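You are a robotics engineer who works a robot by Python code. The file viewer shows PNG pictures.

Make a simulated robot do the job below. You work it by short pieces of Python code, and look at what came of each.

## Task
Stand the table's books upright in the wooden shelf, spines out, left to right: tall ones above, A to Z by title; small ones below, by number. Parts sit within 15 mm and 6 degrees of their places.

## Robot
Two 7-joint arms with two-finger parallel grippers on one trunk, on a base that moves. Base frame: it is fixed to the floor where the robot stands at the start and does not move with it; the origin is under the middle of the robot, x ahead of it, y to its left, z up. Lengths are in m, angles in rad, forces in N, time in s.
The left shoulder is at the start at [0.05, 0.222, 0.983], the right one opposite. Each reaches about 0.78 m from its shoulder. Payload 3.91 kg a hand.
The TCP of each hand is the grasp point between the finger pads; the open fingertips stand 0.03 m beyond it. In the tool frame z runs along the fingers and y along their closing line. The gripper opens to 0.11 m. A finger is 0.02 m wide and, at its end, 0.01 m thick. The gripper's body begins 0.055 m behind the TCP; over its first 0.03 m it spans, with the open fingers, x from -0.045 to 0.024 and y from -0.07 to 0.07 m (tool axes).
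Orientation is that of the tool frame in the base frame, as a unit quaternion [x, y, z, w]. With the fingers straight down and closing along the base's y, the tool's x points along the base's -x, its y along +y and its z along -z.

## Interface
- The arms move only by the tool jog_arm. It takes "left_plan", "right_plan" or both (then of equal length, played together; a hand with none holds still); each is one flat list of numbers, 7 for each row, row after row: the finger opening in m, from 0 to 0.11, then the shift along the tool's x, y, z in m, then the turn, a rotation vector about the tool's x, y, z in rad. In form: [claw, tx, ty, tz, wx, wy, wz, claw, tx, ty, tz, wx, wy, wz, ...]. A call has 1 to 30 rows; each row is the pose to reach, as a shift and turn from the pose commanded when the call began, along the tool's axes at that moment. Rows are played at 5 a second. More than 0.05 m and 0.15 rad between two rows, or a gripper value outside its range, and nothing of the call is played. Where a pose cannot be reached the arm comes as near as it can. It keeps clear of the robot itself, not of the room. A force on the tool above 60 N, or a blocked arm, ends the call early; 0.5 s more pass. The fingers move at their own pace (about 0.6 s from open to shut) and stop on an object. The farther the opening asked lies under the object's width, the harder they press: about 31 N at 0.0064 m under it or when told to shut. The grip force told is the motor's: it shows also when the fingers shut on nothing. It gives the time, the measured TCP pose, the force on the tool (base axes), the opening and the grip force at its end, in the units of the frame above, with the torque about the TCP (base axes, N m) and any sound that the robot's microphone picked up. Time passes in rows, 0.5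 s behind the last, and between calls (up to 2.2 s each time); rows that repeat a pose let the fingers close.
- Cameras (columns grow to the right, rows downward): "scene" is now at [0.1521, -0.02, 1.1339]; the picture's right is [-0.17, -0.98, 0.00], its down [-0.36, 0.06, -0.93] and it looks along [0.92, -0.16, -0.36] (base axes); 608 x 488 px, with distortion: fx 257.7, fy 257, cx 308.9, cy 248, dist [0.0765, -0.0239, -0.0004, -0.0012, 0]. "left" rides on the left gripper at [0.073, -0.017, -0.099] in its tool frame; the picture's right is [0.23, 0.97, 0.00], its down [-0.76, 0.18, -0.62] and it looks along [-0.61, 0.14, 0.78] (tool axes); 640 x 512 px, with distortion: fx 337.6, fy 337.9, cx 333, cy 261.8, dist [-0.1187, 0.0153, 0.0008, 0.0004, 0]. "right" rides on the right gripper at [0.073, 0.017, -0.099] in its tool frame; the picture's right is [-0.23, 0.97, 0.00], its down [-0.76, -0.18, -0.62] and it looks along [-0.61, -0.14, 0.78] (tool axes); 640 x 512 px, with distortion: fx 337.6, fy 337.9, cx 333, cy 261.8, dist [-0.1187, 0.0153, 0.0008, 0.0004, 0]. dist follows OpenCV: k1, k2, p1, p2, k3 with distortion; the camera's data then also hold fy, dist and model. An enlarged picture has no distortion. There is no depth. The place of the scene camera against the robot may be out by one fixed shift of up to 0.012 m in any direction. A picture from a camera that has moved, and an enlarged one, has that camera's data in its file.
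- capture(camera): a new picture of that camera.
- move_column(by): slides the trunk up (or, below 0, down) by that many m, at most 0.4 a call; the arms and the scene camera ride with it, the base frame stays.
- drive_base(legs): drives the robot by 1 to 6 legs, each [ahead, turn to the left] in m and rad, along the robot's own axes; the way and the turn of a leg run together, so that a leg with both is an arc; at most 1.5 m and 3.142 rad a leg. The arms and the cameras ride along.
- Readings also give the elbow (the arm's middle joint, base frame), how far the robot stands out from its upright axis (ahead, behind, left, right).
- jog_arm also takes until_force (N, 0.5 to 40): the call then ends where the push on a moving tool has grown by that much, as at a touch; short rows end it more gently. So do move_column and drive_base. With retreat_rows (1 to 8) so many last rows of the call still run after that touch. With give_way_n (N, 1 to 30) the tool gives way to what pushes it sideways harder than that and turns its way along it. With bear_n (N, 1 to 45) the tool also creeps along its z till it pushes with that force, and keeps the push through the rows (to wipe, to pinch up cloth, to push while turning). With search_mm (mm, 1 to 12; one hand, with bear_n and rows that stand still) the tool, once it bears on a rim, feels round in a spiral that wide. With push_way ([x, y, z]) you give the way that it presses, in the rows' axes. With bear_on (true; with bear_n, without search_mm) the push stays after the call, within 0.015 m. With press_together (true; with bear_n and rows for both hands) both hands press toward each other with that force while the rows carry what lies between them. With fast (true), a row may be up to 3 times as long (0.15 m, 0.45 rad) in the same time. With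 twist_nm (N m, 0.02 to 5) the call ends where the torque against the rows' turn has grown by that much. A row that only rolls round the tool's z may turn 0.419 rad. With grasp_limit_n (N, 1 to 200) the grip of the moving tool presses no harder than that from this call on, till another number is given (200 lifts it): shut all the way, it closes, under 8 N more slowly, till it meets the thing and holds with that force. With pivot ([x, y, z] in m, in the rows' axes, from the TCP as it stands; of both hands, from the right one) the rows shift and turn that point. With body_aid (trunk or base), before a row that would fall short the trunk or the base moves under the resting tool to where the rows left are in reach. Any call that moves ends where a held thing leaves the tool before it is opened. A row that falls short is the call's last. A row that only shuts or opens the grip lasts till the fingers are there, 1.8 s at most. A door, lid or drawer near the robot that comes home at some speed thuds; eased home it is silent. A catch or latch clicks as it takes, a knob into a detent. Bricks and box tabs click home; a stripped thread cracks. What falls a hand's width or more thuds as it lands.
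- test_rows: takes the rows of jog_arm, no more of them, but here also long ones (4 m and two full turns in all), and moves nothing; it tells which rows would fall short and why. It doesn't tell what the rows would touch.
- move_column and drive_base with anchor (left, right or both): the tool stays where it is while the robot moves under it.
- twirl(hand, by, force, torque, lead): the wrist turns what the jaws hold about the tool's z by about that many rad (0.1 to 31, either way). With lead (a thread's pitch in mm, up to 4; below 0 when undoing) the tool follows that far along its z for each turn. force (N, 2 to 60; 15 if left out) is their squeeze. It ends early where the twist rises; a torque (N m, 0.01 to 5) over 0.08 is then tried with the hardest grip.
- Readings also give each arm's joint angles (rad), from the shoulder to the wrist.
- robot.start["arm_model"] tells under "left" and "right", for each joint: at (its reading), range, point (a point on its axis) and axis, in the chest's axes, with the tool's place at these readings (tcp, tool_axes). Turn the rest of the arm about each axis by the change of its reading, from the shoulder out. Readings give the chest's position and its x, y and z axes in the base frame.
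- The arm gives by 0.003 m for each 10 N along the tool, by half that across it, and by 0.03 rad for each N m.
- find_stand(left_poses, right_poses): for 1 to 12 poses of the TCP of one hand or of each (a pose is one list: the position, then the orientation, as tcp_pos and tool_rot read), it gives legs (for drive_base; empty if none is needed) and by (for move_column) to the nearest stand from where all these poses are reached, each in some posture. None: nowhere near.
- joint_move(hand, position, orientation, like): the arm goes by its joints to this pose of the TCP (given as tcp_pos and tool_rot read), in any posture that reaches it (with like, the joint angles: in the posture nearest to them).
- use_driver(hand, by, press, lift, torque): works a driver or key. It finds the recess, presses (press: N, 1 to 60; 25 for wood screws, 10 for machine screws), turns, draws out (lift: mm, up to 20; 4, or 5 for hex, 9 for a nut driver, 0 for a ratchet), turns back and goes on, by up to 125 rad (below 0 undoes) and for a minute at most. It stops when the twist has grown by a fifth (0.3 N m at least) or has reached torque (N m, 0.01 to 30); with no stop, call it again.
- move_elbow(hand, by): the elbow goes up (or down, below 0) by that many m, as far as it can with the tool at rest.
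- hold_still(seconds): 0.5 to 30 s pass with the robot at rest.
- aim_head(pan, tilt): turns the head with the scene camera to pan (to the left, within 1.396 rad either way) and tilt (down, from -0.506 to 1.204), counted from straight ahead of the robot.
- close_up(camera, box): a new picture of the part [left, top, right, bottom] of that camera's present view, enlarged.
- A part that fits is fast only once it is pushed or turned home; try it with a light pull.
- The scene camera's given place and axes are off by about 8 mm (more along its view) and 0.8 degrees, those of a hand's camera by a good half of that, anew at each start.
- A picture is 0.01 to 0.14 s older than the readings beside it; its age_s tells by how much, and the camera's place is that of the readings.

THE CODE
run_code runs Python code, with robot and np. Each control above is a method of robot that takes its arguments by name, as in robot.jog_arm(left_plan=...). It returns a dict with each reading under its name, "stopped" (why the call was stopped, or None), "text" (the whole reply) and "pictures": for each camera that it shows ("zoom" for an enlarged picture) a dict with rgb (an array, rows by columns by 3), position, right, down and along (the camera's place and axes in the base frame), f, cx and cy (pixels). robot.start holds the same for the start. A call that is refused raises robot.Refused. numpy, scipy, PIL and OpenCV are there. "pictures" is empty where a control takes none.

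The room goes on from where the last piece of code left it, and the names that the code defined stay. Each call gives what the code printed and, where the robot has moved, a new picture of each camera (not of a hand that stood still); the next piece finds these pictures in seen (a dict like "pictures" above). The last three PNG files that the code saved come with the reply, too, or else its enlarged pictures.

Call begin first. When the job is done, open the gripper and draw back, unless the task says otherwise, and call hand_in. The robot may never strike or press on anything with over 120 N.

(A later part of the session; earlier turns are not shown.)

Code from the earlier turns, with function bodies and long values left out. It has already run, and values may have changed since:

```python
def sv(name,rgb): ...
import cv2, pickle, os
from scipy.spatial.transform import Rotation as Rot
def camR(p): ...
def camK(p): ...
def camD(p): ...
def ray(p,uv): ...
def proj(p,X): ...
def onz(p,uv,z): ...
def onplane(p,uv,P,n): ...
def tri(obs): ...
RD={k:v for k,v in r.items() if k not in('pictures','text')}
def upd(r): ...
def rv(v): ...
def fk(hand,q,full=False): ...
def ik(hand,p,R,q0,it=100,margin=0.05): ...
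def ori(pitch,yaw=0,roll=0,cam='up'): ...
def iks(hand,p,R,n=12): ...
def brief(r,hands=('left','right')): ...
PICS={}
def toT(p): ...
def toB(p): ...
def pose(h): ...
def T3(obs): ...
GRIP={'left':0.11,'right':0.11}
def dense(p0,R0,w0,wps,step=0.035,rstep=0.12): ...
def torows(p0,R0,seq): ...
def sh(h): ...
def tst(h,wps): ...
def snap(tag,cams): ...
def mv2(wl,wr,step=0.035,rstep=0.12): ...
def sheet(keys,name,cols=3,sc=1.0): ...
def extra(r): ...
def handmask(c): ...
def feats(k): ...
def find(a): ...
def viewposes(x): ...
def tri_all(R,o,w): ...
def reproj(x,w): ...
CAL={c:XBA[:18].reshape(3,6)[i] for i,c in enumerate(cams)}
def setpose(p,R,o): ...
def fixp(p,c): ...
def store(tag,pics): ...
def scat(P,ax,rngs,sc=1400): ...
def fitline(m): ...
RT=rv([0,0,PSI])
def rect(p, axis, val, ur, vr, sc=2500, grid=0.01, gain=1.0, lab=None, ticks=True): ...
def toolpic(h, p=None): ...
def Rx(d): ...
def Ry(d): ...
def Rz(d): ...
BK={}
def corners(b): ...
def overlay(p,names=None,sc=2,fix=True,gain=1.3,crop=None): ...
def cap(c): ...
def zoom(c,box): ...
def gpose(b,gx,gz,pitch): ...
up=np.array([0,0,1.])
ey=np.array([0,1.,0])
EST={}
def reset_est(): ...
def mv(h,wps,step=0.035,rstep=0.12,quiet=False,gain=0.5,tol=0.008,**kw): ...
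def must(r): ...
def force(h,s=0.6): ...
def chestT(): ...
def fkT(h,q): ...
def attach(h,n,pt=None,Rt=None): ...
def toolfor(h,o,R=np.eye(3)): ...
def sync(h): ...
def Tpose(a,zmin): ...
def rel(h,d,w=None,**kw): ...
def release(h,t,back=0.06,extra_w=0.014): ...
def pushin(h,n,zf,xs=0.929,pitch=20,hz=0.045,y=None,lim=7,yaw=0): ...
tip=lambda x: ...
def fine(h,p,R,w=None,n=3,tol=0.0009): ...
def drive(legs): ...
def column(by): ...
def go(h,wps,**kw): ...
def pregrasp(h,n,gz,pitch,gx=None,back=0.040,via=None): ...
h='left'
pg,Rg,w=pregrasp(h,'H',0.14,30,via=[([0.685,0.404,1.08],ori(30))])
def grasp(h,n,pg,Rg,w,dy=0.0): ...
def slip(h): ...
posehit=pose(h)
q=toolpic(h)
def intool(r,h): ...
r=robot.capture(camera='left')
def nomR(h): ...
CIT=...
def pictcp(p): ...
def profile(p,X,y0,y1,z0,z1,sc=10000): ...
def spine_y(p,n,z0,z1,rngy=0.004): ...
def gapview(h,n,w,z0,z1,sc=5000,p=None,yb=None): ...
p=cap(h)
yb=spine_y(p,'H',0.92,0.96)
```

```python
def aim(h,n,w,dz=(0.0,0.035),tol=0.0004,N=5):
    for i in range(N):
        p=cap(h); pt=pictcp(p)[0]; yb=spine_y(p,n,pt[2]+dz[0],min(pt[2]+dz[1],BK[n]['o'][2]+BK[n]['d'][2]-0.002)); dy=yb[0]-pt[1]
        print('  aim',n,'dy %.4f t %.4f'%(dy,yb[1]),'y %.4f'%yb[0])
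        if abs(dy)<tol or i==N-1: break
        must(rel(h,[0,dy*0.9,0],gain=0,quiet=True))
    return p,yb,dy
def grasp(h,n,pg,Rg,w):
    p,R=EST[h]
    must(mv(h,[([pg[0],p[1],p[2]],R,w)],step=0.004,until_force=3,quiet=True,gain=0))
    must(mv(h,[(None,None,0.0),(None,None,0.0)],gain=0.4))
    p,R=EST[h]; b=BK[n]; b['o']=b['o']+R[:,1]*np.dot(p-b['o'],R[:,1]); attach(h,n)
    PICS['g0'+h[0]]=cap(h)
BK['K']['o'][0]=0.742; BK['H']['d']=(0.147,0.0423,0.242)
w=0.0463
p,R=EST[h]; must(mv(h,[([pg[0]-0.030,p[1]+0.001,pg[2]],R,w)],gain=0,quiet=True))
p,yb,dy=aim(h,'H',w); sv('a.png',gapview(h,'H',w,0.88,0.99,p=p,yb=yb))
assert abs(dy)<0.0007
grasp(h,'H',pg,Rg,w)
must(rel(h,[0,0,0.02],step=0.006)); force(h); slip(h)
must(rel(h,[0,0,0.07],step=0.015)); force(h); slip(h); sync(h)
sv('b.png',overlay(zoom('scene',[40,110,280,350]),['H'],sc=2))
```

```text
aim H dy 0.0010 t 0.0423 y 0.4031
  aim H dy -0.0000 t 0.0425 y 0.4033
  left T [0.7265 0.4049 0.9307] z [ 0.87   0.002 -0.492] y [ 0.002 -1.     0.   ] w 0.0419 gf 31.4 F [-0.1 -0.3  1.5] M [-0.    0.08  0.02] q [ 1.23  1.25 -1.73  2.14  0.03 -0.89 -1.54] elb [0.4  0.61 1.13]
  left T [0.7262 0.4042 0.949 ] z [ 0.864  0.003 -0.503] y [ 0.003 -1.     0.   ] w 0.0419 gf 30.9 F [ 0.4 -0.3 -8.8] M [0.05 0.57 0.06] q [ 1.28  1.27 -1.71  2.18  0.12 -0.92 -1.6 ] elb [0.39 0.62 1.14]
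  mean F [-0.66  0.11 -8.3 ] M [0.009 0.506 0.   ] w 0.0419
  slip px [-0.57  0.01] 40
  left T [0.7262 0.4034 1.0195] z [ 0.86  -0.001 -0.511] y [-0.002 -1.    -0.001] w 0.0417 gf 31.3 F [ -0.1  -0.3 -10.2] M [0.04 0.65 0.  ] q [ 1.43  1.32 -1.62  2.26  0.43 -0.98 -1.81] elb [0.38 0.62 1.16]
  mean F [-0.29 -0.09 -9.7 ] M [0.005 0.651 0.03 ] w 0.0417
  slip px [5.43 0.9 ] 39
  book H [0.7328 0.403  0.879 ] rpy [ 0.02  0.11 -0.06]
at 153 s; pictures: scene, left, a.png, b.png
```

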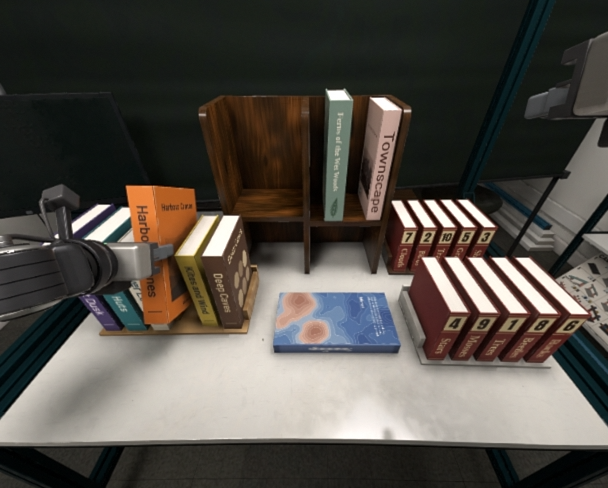

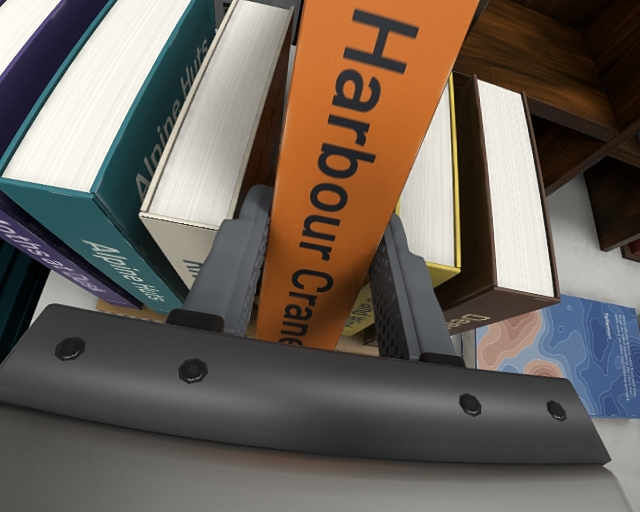

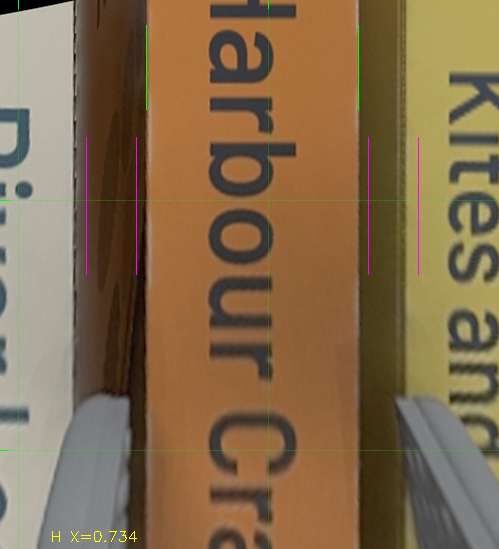

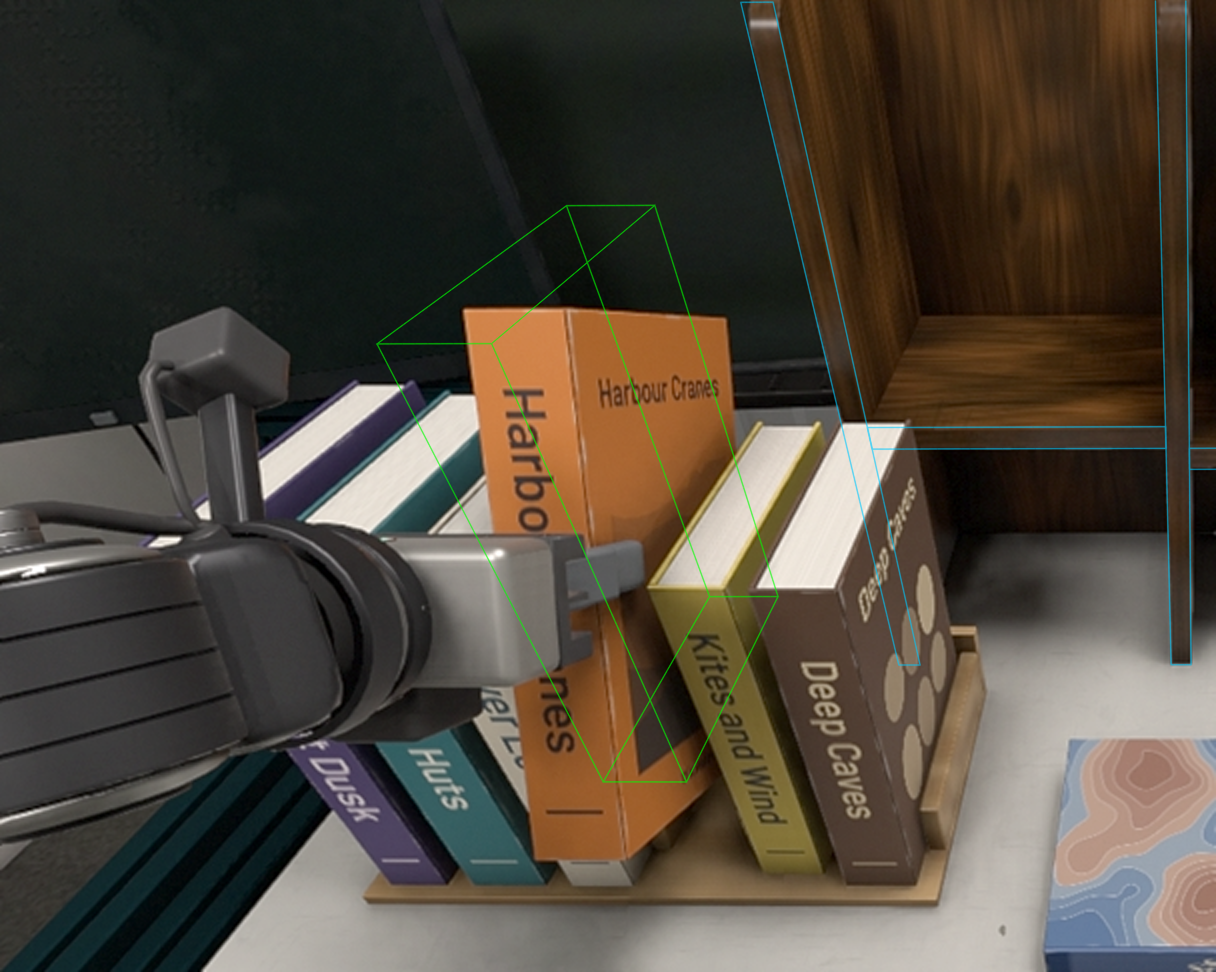

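```python
z=zoom('scene',[40,110,280,350])
pts={n:toT(onplane(z,((u+0.5)/2-0.5,(v+0.5)/2-0.5),toB([0,0.382,0]),RT@ey)) for n,(u,v) in dict(tf=(570,309),tb=(727,318),bf=(624,860)).items()}
print(pts); d=pts['tf']-pts['bf']; print('len',np.linalg.norm(d),'angle',np.degrees(np.arctan2(d[0],d[2])))
sv('a.png',rect(z,'Y',0.382,(0.62,0.95),(1.15,0.77),sc=2500))
```

```text
{'tf': array([0.787, 0.382, 1.11 ]), 'tb': array([0.9205, 0.382 , 1.044 ]), 'bf': array([0.6728, 0.382 , 0.8958])}
len 0.24266059926445366 angle 28.050851717208438
at 153 s; pictures: a.png
```

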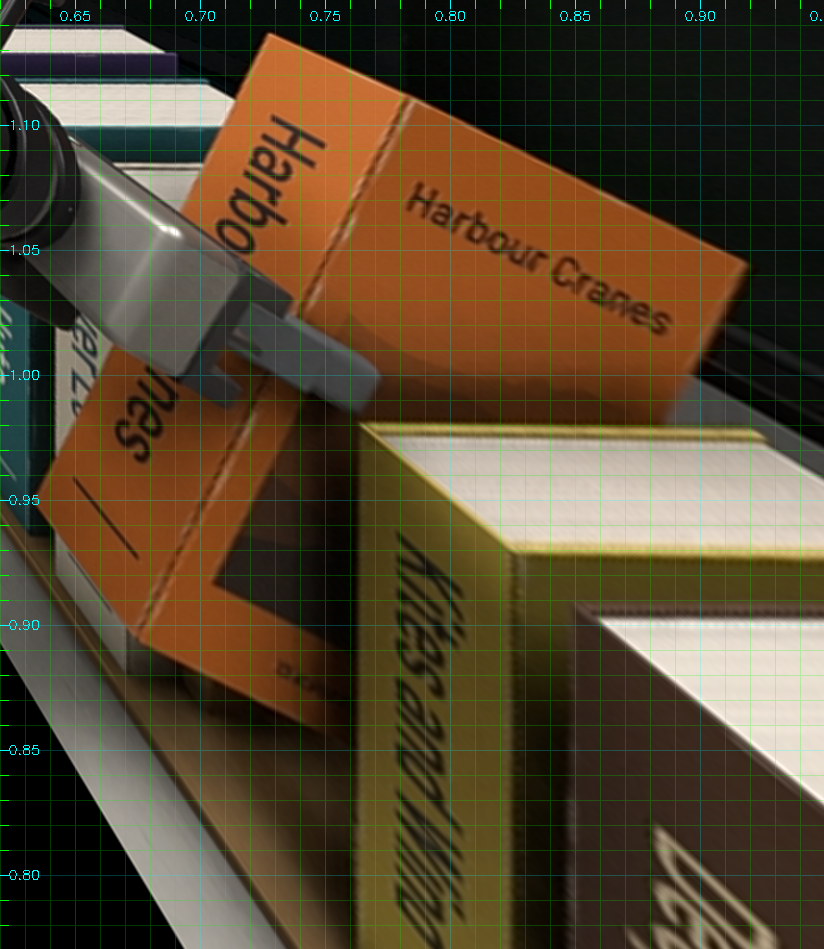

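```python
r=rel(h,[0.004,0,-0.026],step=0.008,until_force=4)
if r['ok']: r=rel(h,[0,0,-0.018],step=0.002,until_force=3)
force(h)
z=zoom('scene',[40,130,280,370]); sv('a.png',rect(z,'Y',0.382,(0.62,0.95),(1.12,0.77),sc=2500))
```

```text
note: stopped in row 4 (left hand): the force on the tool changed by as much as was asked; the commanded pose now lies on the row's line, as far along as the tool got
  !! stopped stopped in row 4 (left hand): the force on the tool changed by as much as was asked; the commanded pose now lies on the row's line, as far along as the tool got err 0.0104 0.008
  left T [0.729  0.4035 1.0039] z [ 0.867  0.    -0.499] y [ 0.001 -1.     0.   ] w 0.0417 gf 31.0 F [-0.4 -0.2 -9.2] M [-0.03  0.65  0.  ] q [ 1.39  1.31 -1.63  2.25  0.34 -0.96 -1.76] elb [0.38 0.62 1.15]
  mean F [-0.31  0.32 -9.  ] M [0.001 0.629 0.   ] w 0.0417
at 155 s; pictures: scene, left, a.png
```

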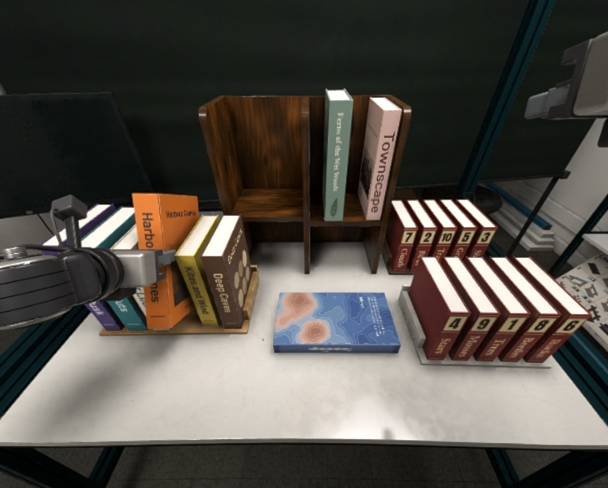

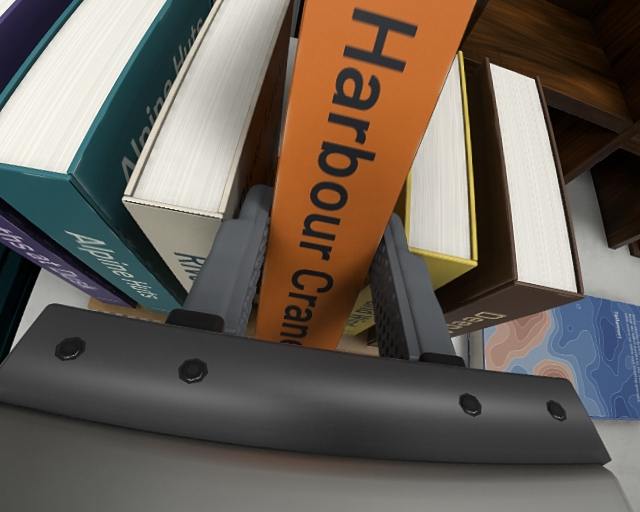

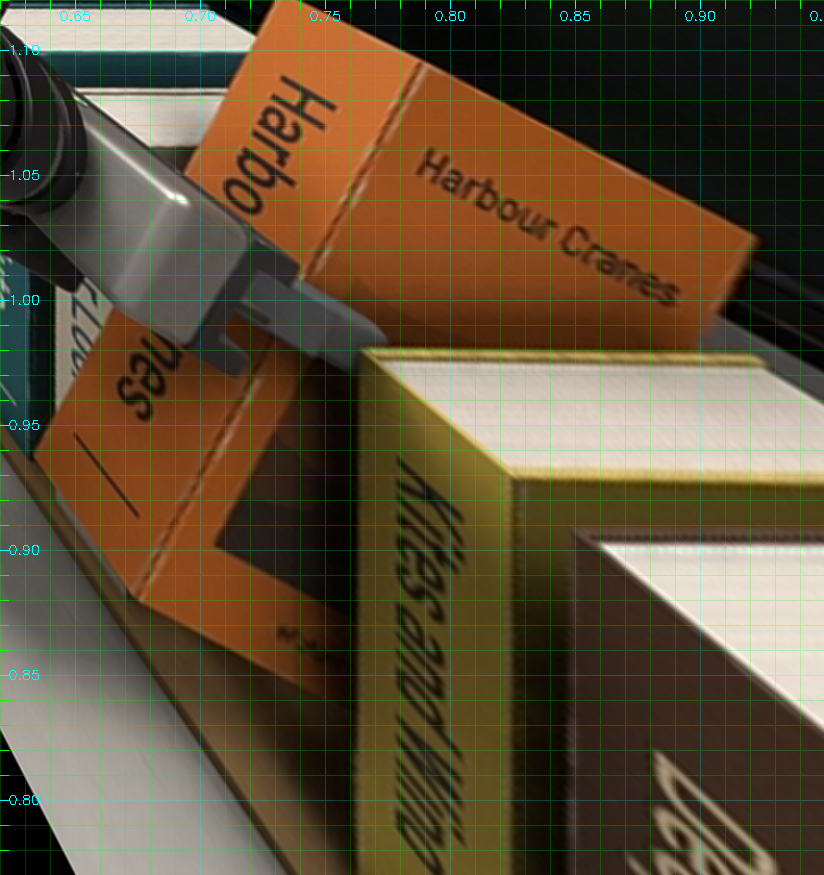

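```python
r=rel(h,[-0.004,0,-0.002],step=0.003)
r=rel(h,[0,0,-0.026],step=0.002,until_force=3.5)
force(h)
z=zoom('scene',[40,130,280,370]); sv('a.png',rect(z,'Y',0.382,(0.62,0.95),(1.12,0.77),sc=2500))
```

```text
left T [0.7244 0.4045 1.0015] z [ 0.867  0.    -0.499] y [ 0.001 -1.     0.   ] w 0.0417 gf 30.2 F [ -1.1  -0.6 -10. ] M [-0.01  0.65 -0.01] q [ 1.38  1.32 -1.64  2.26  0.33 -0.96 -1.75] elb [0.38 0.62 1.15]
  note: stopped in row 12 (left hand): the force on the tool changed by as much as was asked; the commanded pose now lies on the row's line, as far along as the tool got
  !! stopped stopped in row 12 (left hand): the force on the tool changed by as much as was asked; the commanded pose now lies on the row's line, as far along as the tool got err 0.0068 0.01
  left T [0.7247 0.4045 0.9825] z [ 0.872 -0.001 -0.49 ] y [-0.001 -1.     0.001] w 0.0417 gf 30.8 F [-0.3 -0.4 -5.6] M [-0.    0.41 -0.01] q [ 1.32  1.31 -1.65  2.24  0.23 -0.94 -1.69] elb [0.38 0.62 1.14]
  mean F [ 0.38  0.12 -6.3 ] M [ 0.01  0.37 -0.02] w 0.0417
at 160 s; pictures: scene, left, a.png
```

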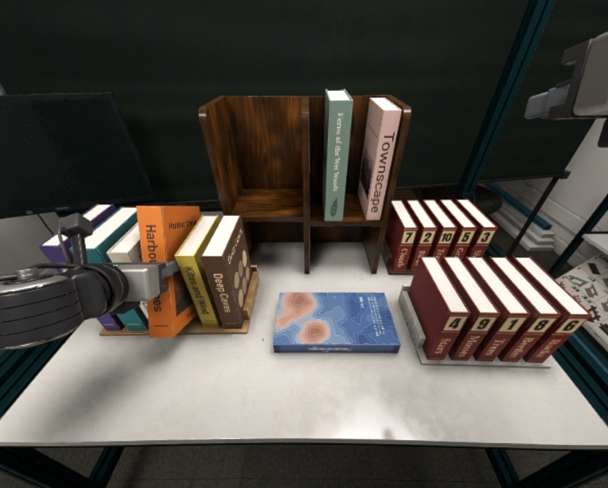

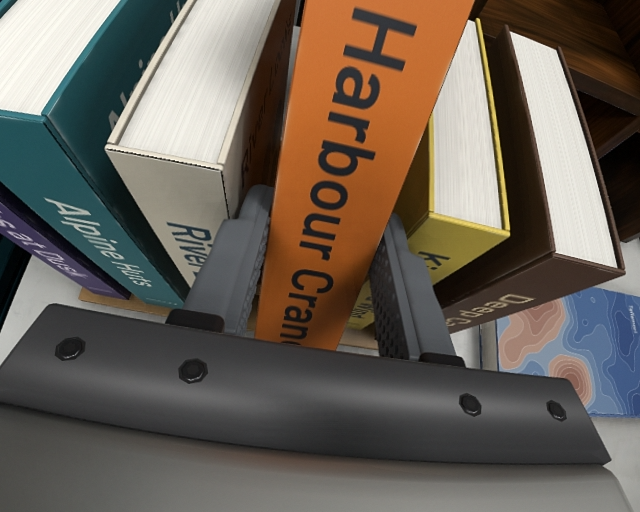

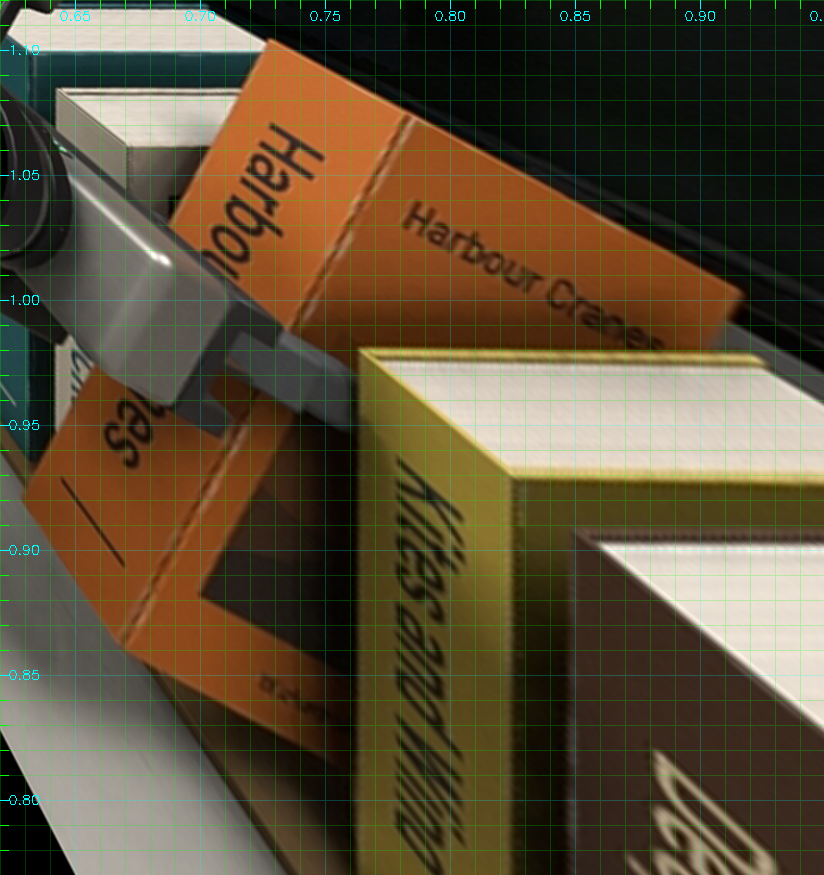

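```python
p0,R0=EST[h]; C=np.array([0.798,p0[1],0.7896])
def piv(a,dx=0,dz=0): Q=Ry(-a); return (C+Q@(p0-C)+np.array([dx,0,dz]),Q@R0)
for a0,a1 in((0,10),(10,20),(20,26)):
    go(h,[piv(a) for a in np.linspace(a0,a1,6)[1:]],gain=0); force(h)
z=zoom('scene',[40,150,280,390]); sv('a.png',rect(z,'Y',0.382,(0.60,0.93),(1.10,0.77),sc=2500))
```

```text
left T [0.6934 0.4048 0.9685] z [ 0.945 -0.003 -0.327] y [-0.004 -1.     0.   ] w 0.0417 gf 31.1 F [ 1.1  0.2 -5.5] M [ 0.03  0.16 -0.01] q [ 1.14  1.36 -1.7   2.32 -0.27 -0.98 -1.39] elb [0.36 0.63 1.13]
  mean F [ 0.98 -0.11 -5.6 ] M [-0.056  0.077 -0.04 ] w 0.0417
  left T [0.663  0.4045 0.9468] z [ 0.986 -0.005 -0.165] y [-0.005 -1.     0.002] w 0.0417 gf 30.9 F [-1.9  0.4 -2.7] M [-0.    0.1  -0.01] q [ 0.96  1.36 -1.77  2.31 -0.73 -1.1  -1.14] elb [0.36 0.63 1.12]
  mean F [-1.72 -0.86 -2.5 ] M [-0.013  0.007 -0.04 ] w 0.0417
  left T [0.6459 0.4036 0.9306] z [ 0.999 -0.001 -0.054] y [-0.001 -1.     0.001] w 0.0417 gf 31.4 F [-0.5  0.4 -1.8] M [ 0.01 -0.25 -0.01] q [ 0.86  1.31 -1.81  2.25 -0.96 -1.23 -1.02] elb [0.36 0.62 1.1 ]
  mean F [-0.54 -0.28 -2.5 ] M [-0.014 -0.256  0.03 ] w 0.0417
at 166 s; pictures: scene, left, a.png
```

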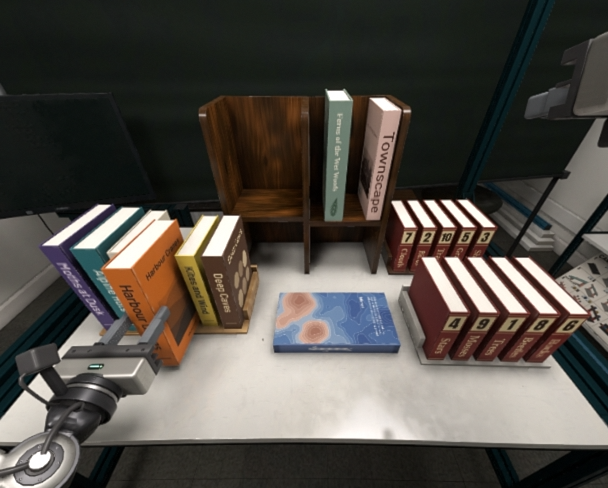

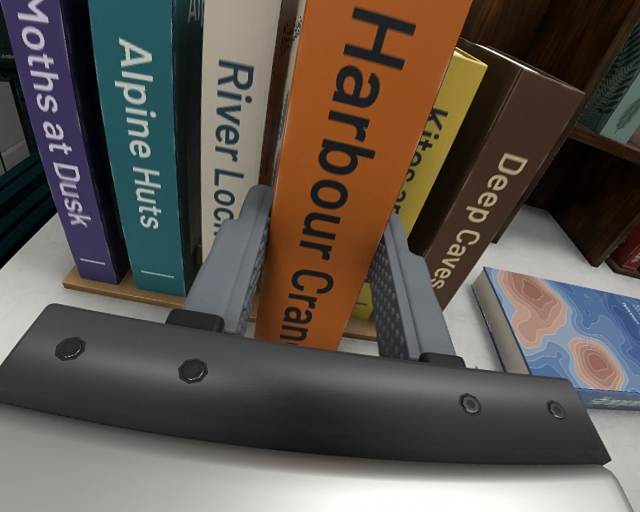

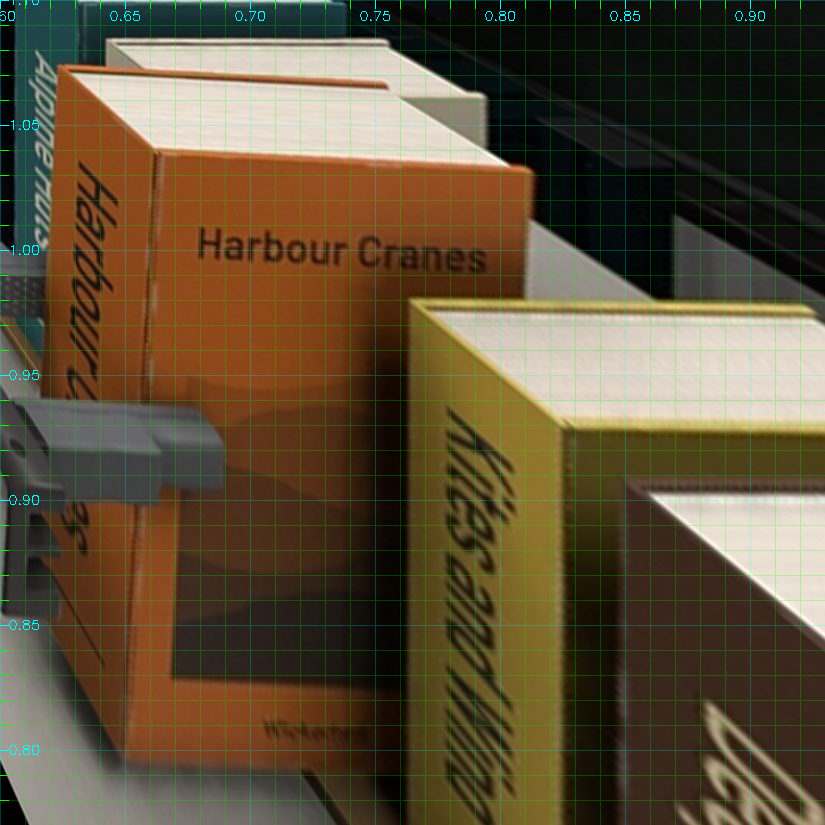

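```python
go(h,[piv(27.5,0.004,0.0005),piv(27.8,0.055,0.0005)],step=0.006,gain=0); force(h)
go(h,[piv(28.7,0.056,0.0)],step=0.006,gain=0.4); force(h)
release(h,0.0423,back=0.04,extra_w=0.008)
z=zoom('scene',[40,150,280,390]); sv('a.png',rect(z,'Y',0.382,(0.60,0.93),(1.10,0.77),sc=2500))
```

```text
left T [0.6961 0.405  0.9263] z [ 1.     0.003 -0.028] y [ 0.004 -1.     0.001] w 0.0417 gf 30.7 F [-1.8 -0.3 -1.6] M [-0.01 -0.12  0.03] q [ 0.9   1.21 -1.74  2.1  -0.91 -1.15 -1.  ] elb [0.38 0.61 1.09]
  mean F [-2.11  0.38 -1.5 ] M [ 0.026 -0.117  0.02 ] w 0.0417
  left T [0.6961 0.4037 0.9241] z [ 1.     0.    -0.013] y [ 0.001 -1.     0.002] w 0.0417 gf 31.4 F [-3.   0.2 -1. ] M [-0.05 -0.07  0.  ] q [ 0.89  1.2  -1.75  2.08 -0.94 -1.17 -0.98] elb [0.38 0.61 1.08]
  mean F [-3.89  0.04 -1.4 ] M [-0.023 -0.06   0.   ] w 0.0417
  book H [0.7708 0.4038 0.8051] rpy [  0.11 -29.31   0.01]
  left T [0.6566 0.4042 0.924 ] z [ 1.     0.    -0.019] y [ 0. -1. -0.] w 0.0496 gf 0.1 F [ 0.3 -0.   0. ] M [ 0.02 -0.02  0.04] q [ 0.82  1.27 -1.78  2.18 -1.   -1.24 -0.99] elb [0.37 0.62 1.09]
at 173 s; pictures: scene, left, a.png
```

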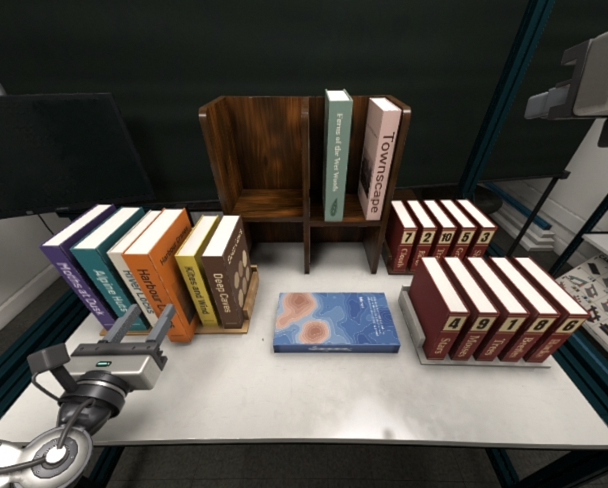

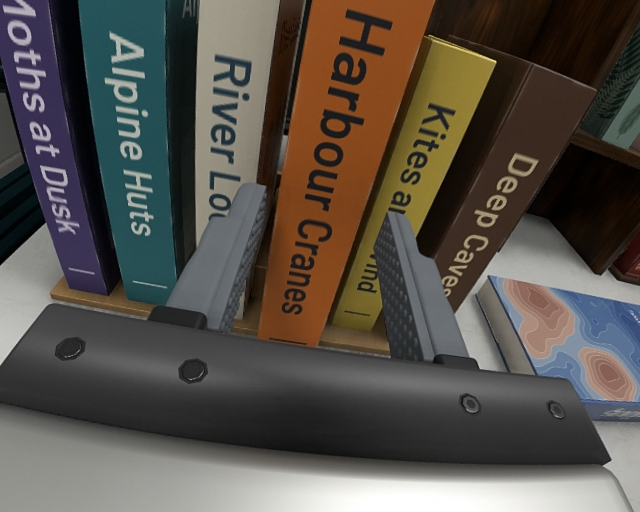

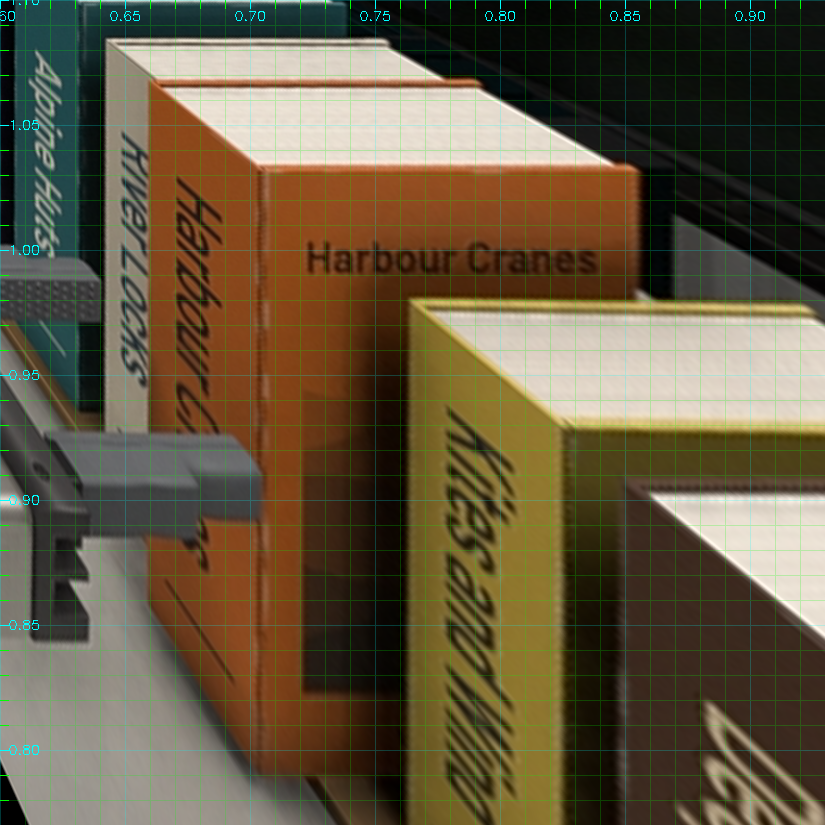

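```python
BK['H'].update(o=np.array([0.705,0.4035,0.790]),R=np.eye(3),d=(0.148,0.0423,0.2425))
go(h,[([0.65,0.404,0.95],ori(45)),([0.65,0.404,1.08],ori(55)),([0.69,0.404,1.10],ori(70))])
column(0.07)
drive([[0.045,0],[0,-0.35]])
upd(robot.aim_head(pan=0.45,tilt=0.62))
sh('left'); sh('right')
print(tst(h,[([0.74,0.404,1.1],ori(70)),([0.74,0.404,1.02],None),([0.74,0.404,1.28],None),([0.77,0.164,1.28],None),([0.77,0.164,1.21],None),([0.902,0.164,1.21],None),([0.902,0.04,1.19],None),([0.902,0.30,1.21],None),([0.8,0.30,1.21],None),([0.77,0.56,1.28],None),([0.77,0.56,1.03],None)]))
sv('a.png',overlay(cap('scene'),sc=2.5,crop=(0,70,608,420)))
```

```text
left T [0.6889 0.4039 1.1   ] z [ 0.338 -0.004 -0.941] y [ 0.002 -1.     0.005] w 0.0496 gf 0.2 F [-0.5  0.4 -1.1] M [ 0.01  0.   -0.02] q [ 1.65  1.12 -1.3   1.96  1.48 -1.65 -2.32] elb [0.43 0.6  1.19]
  note: right hand out of reach, approached as far as the arm can: row 1
  column None [0.2638, 0.0409, 1.2391]
  drive stopped: None chest [0.283 0.118 1.239] heading -20.0
  left T [0.8053 0.2331 1.1669] z [ 0.319 -0.115 -0.941] y [-0.342 -0.94  -0.   ] w 0.0496 gf 0.2 F [ 0.5 -0.2 -0.6] M [ 0.01 -0.01 -0.06] q [ 1.65  1.12 -1.3   1.96  1.48 -1.65 -2.32] elb [0.63 0.5  1.26]
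  right T [ 0.6075 -0.2529  1.3155] z [ 0.884 -0.319 -0.343] y [-0.339 -0.941  0.002] w 0.0039 gf 0.0 F [ 0.6 -0.1 -0.1] M [0.   0.   0.05] q [ 2.17  1.23 -1.56  2.4   1.   -1.35 -1.91] elb [ 0.25 -0.4   1.31]
every row is in reach
at 181 s; pictures: scene, right, left, a.png
```

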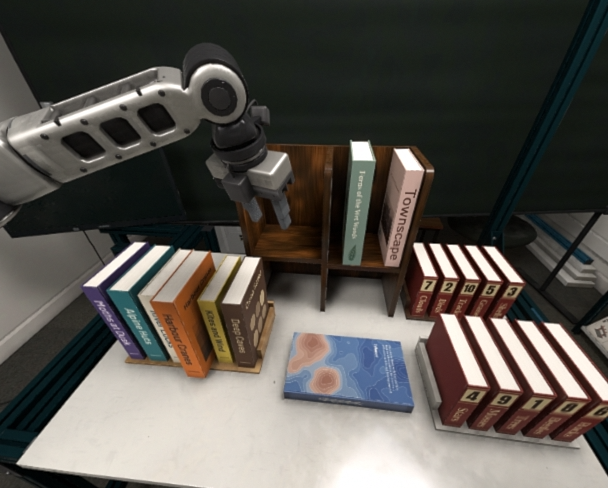

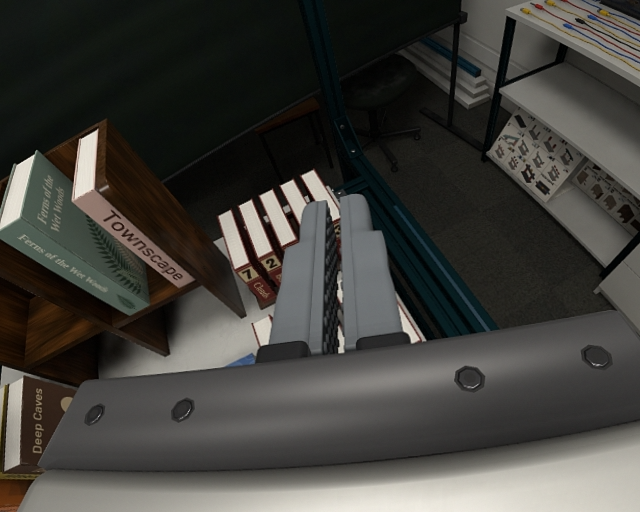

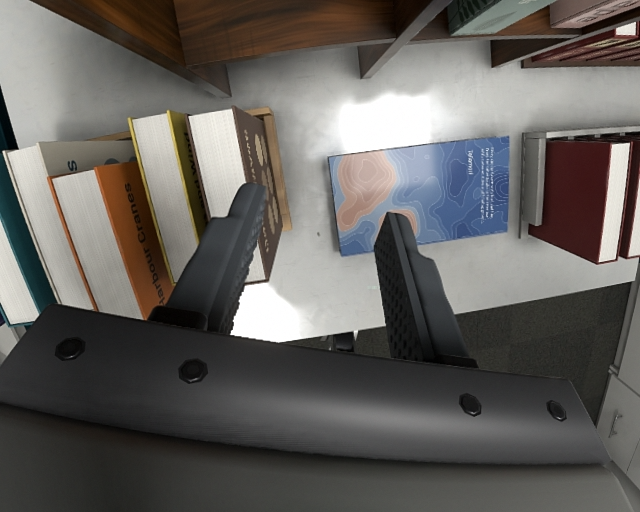

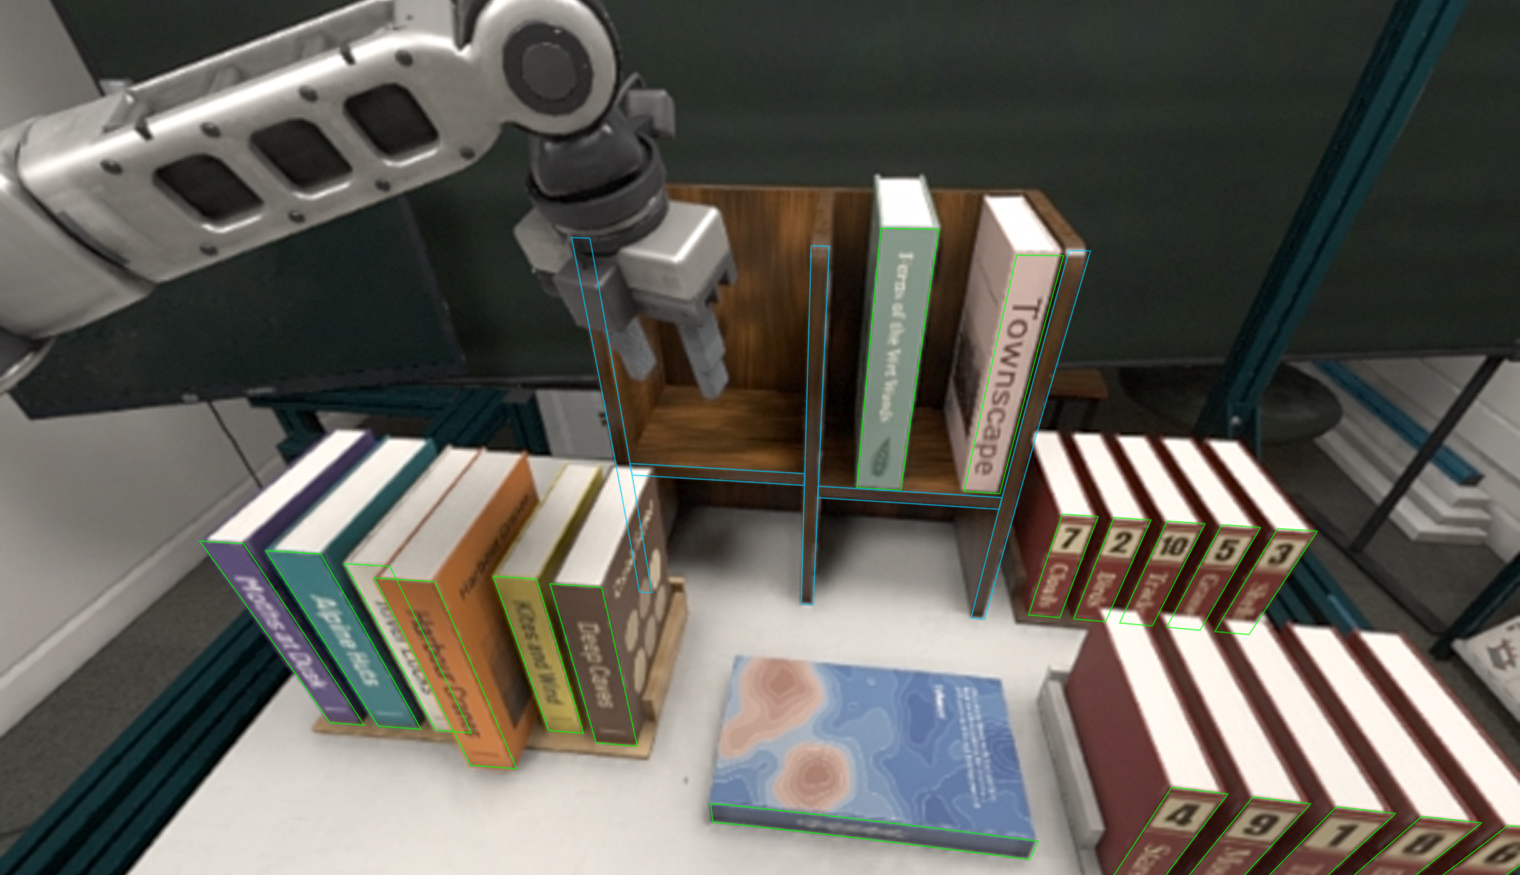

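```python
from scipy.ndimage import gaussian_filter1d as gf
def top_y(p,n,x0,x1,rngy=0.005):
    b=BK[n]; y=b['o'][1]; t=b['d'][1]; zt=b['o'][2]+b['d'][2]-0.002
    im=rect(p,'z',zt,(y-0.04,y+0.04),(x1,x0),sc=10000,grid=10).astype(float)[12:]
    ys=y-0.04+np.arange(im.shape[1])/10000; pr=np.median(im.min(2),0); g=gf(pr,3,order=1)
    best=max((np.sqrt(max(0,np.interp(y+s-tt/2,ys,g)))+np.sqrt(max(0,-np.interp(y+s+tt/2,ys,g))),s,tt) for s in np.arange(-rngy,rngy,0.0001) for tt in np.arange(t-0.008,t+0.001,0.0002))
    return y+best[1],best[2]
def topview(n,w,p,yb=None,sc=4000):
    b=BK[n]; y=b['o'][1]; pt=pictcp(p)[0]; x0=b['o'][0]
    im=rect(p,'z',b['o'][2]+b['d'][2]-0.001,(y+0.05,y-0.05),(x0+0.16,x0-0.015),sc=sc,gain=1.2,lab=str(n),grid=0.05); H=im.shape[0]
    for s in(-1,1):
        for d in(w/2,w/2+0.010):
            u=int(round((y+0.05-(pt[1]+s*d))*sc)); cv2.line(im,(u,H//3),(u,2*H//3),(255,0,255),1)
        if yb is not None:
            u=int(round((y+0.05-(yb[0]+s*yb[1]/2))*sc)); cv2.line(im,(u,H//5),(u,H//3),(0,200,0),1)
    return im
def aimtop(h,n,w,tol=0.0004,N=5,xr=(0.022,0.055)):
    for i in range(N):
        p=cap(h); pt=pictcp(p)[0]; yb=top_y(p,n,pt[0]+xr[0],pt[0]+xr[1]); dy=yb[0]-pt[1]
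        print('  aim',n,'dy %.4f pages %.4f'%(dy,yb[1]),'y %.4f'%yb[0])
        if abs(dy)<tol or i==N-1: break
        must(rel(h,[0,dy*0.9,0],gain=0,quiet=True))
    return p,yb,dy
def pretop(h,n,gx,pitch=70,hover=0.037,via=None,w=None):
    b=BK[n]; w=w or b['d'][1]+0.004; pt=b['o']+np.array([gx,0,b['d'][2]]); R=ori(pitch)
    go(h,(via or [])+[(pt+(hover+0.03)*up,R,w),(pt+hover*up,R,w)],quiet=True); fine(h,pt+hover*up,R,w)
    p,yb,dy=aimtop(h,n,w); sv('a.png',topview(n,w,p,yb)); return pt,w,dy
pt,w,dy=pretop(h,'H',0.035,via=[([0.76,0.35,1.16],ori(70))])
```

```text
aim H dy 0.0006 pages 0.0367 y 0.4034
  aim H dy -0.0003 pages 0.0363 y 0.4021
at 184 s; pictures: scene, left, a.png
```

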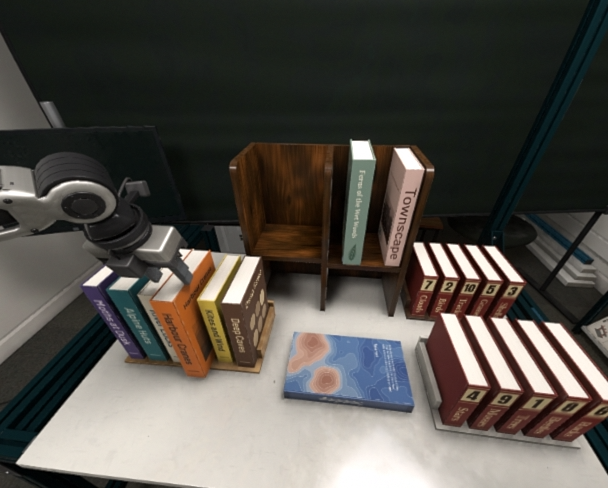

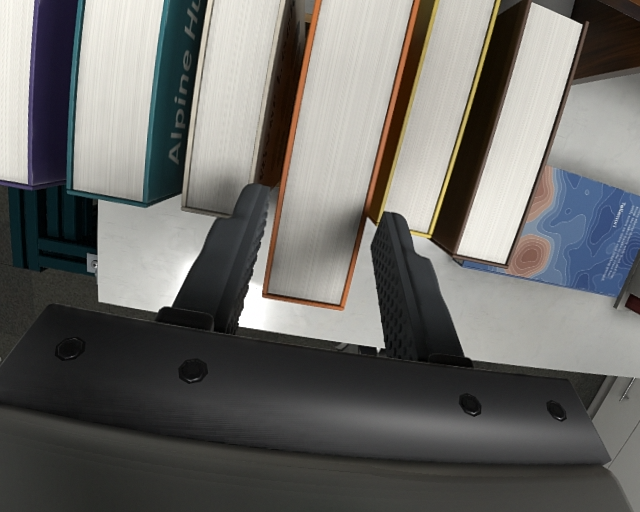

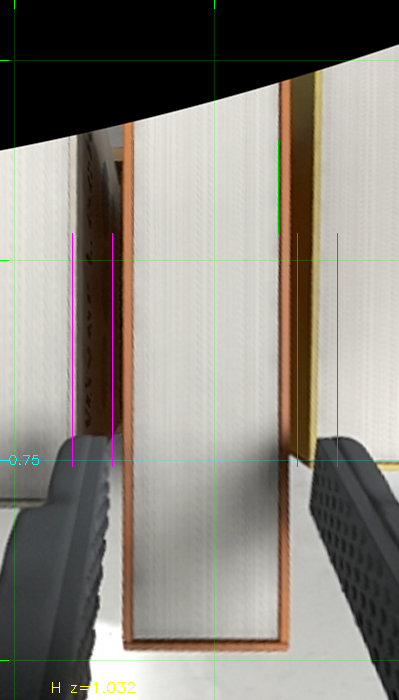

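```python
def grasptop(h,n,ztcp,w):
    p,R=EST[h]
    must(mv(h,[([p[0],p[1],ztcp],R,w)],step=0.004,until_force=3,quiet=True,gain=0))
    must(mv(h,[(None,None,0.0),(None,None,0.0)],gain=0.4))
    p,R=EST[h]; b=BK[n]; b['o']=b['o']+R[:,1]*np.dot(p-b['o'],R[:,1]); attach(h,n)
    PICS['g0'+h[0]]=cap(h)
def zbox(c,P,marg=15):
    p=cap(c); uv=proj(p,toB(P)); H,W=p['rgb'].shape[:2]; a=uv.min(0)-marg; b=uv.max(0)+marg
    return [max(0,a[0]),max(0,a[1]),min(W,b[0]),min(H,b[1])]
def look(names,c='scene',marg=20,sc=1.6,gain=1.3):
    z=zoom(c,zbox(c,np.vstack([corners(BK[n]) for n in names]),marg)); return overlay(z,names,sc=sc,gain=gain)
BK['H']['o'][0]=0.7035
grasptop(h,'H',1.020,w)
must(rel(h,[0,0,0.015],step=0.005)); force(h); sync(h)
must(rel(h,[0,0,0.02],step=0.008)); force(h); sync(h)
sv('a.png',look(['H'])); sv('b.png',np.hstack([PICS['g0l']['rgb'],cap(h)['rgb']]))
```

```text
left T [0.7401 0.4049 1.0194] z [ 0.344  0.    -0.939] y [-0.003 -1.    -0.002] w 0.0418 gf 31.4 F [-0.9 -0.6  0.3] M [0.   0.02 0.01] q [ 1.37  1.78 -1.56  2.26  1.21 -1.18 -2.23] elb [0.47 0.6  1.24]
  left T [0.7395 0.4061 1.0335] z [ 0.339  0.002 -0.941] y [-0.003 -1.    -0.003] w 0.0418 gf 30.8 F [ 0.6 -0.1 -9.2] M [-0.12  0.36 -0.03] q [ 1.39  1.79 -1.51  2.26  1.26 -1.23 -2.26] elb [0.46 0.6  1.25]
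  mean F [-0.32  0.01 -9.5 ] M [-0.026  0.348 -0.02 ] w 0.0418
  book H [0.7018 0.4068 0.8038] rpy [ 0.06  0.3  -0.05]
  left T [0.7396 0.4061 1.0528] z [ 0.339  0.002 -0.941] y [-0.003 -1.    -0.003] w 0.0418 gf 31.3 F [-0.4 -0.7 -9.4] M [-0.    0.31  0.01] q [ 1.41  1.79 -1.45  2.26  1.31 -1.29 -2.28] elb [0.47 0.6  1.25]
  mean F [-0.36 -0.85 -9.7 ] M [-0.063  0.368 -0.05 ] w 0.0418
  book H [0.702  0.407  0.8227] rpy [ 0.08  0.3  -0.17]
at 192 s; pictures: scene, left, a.png, b.png
```

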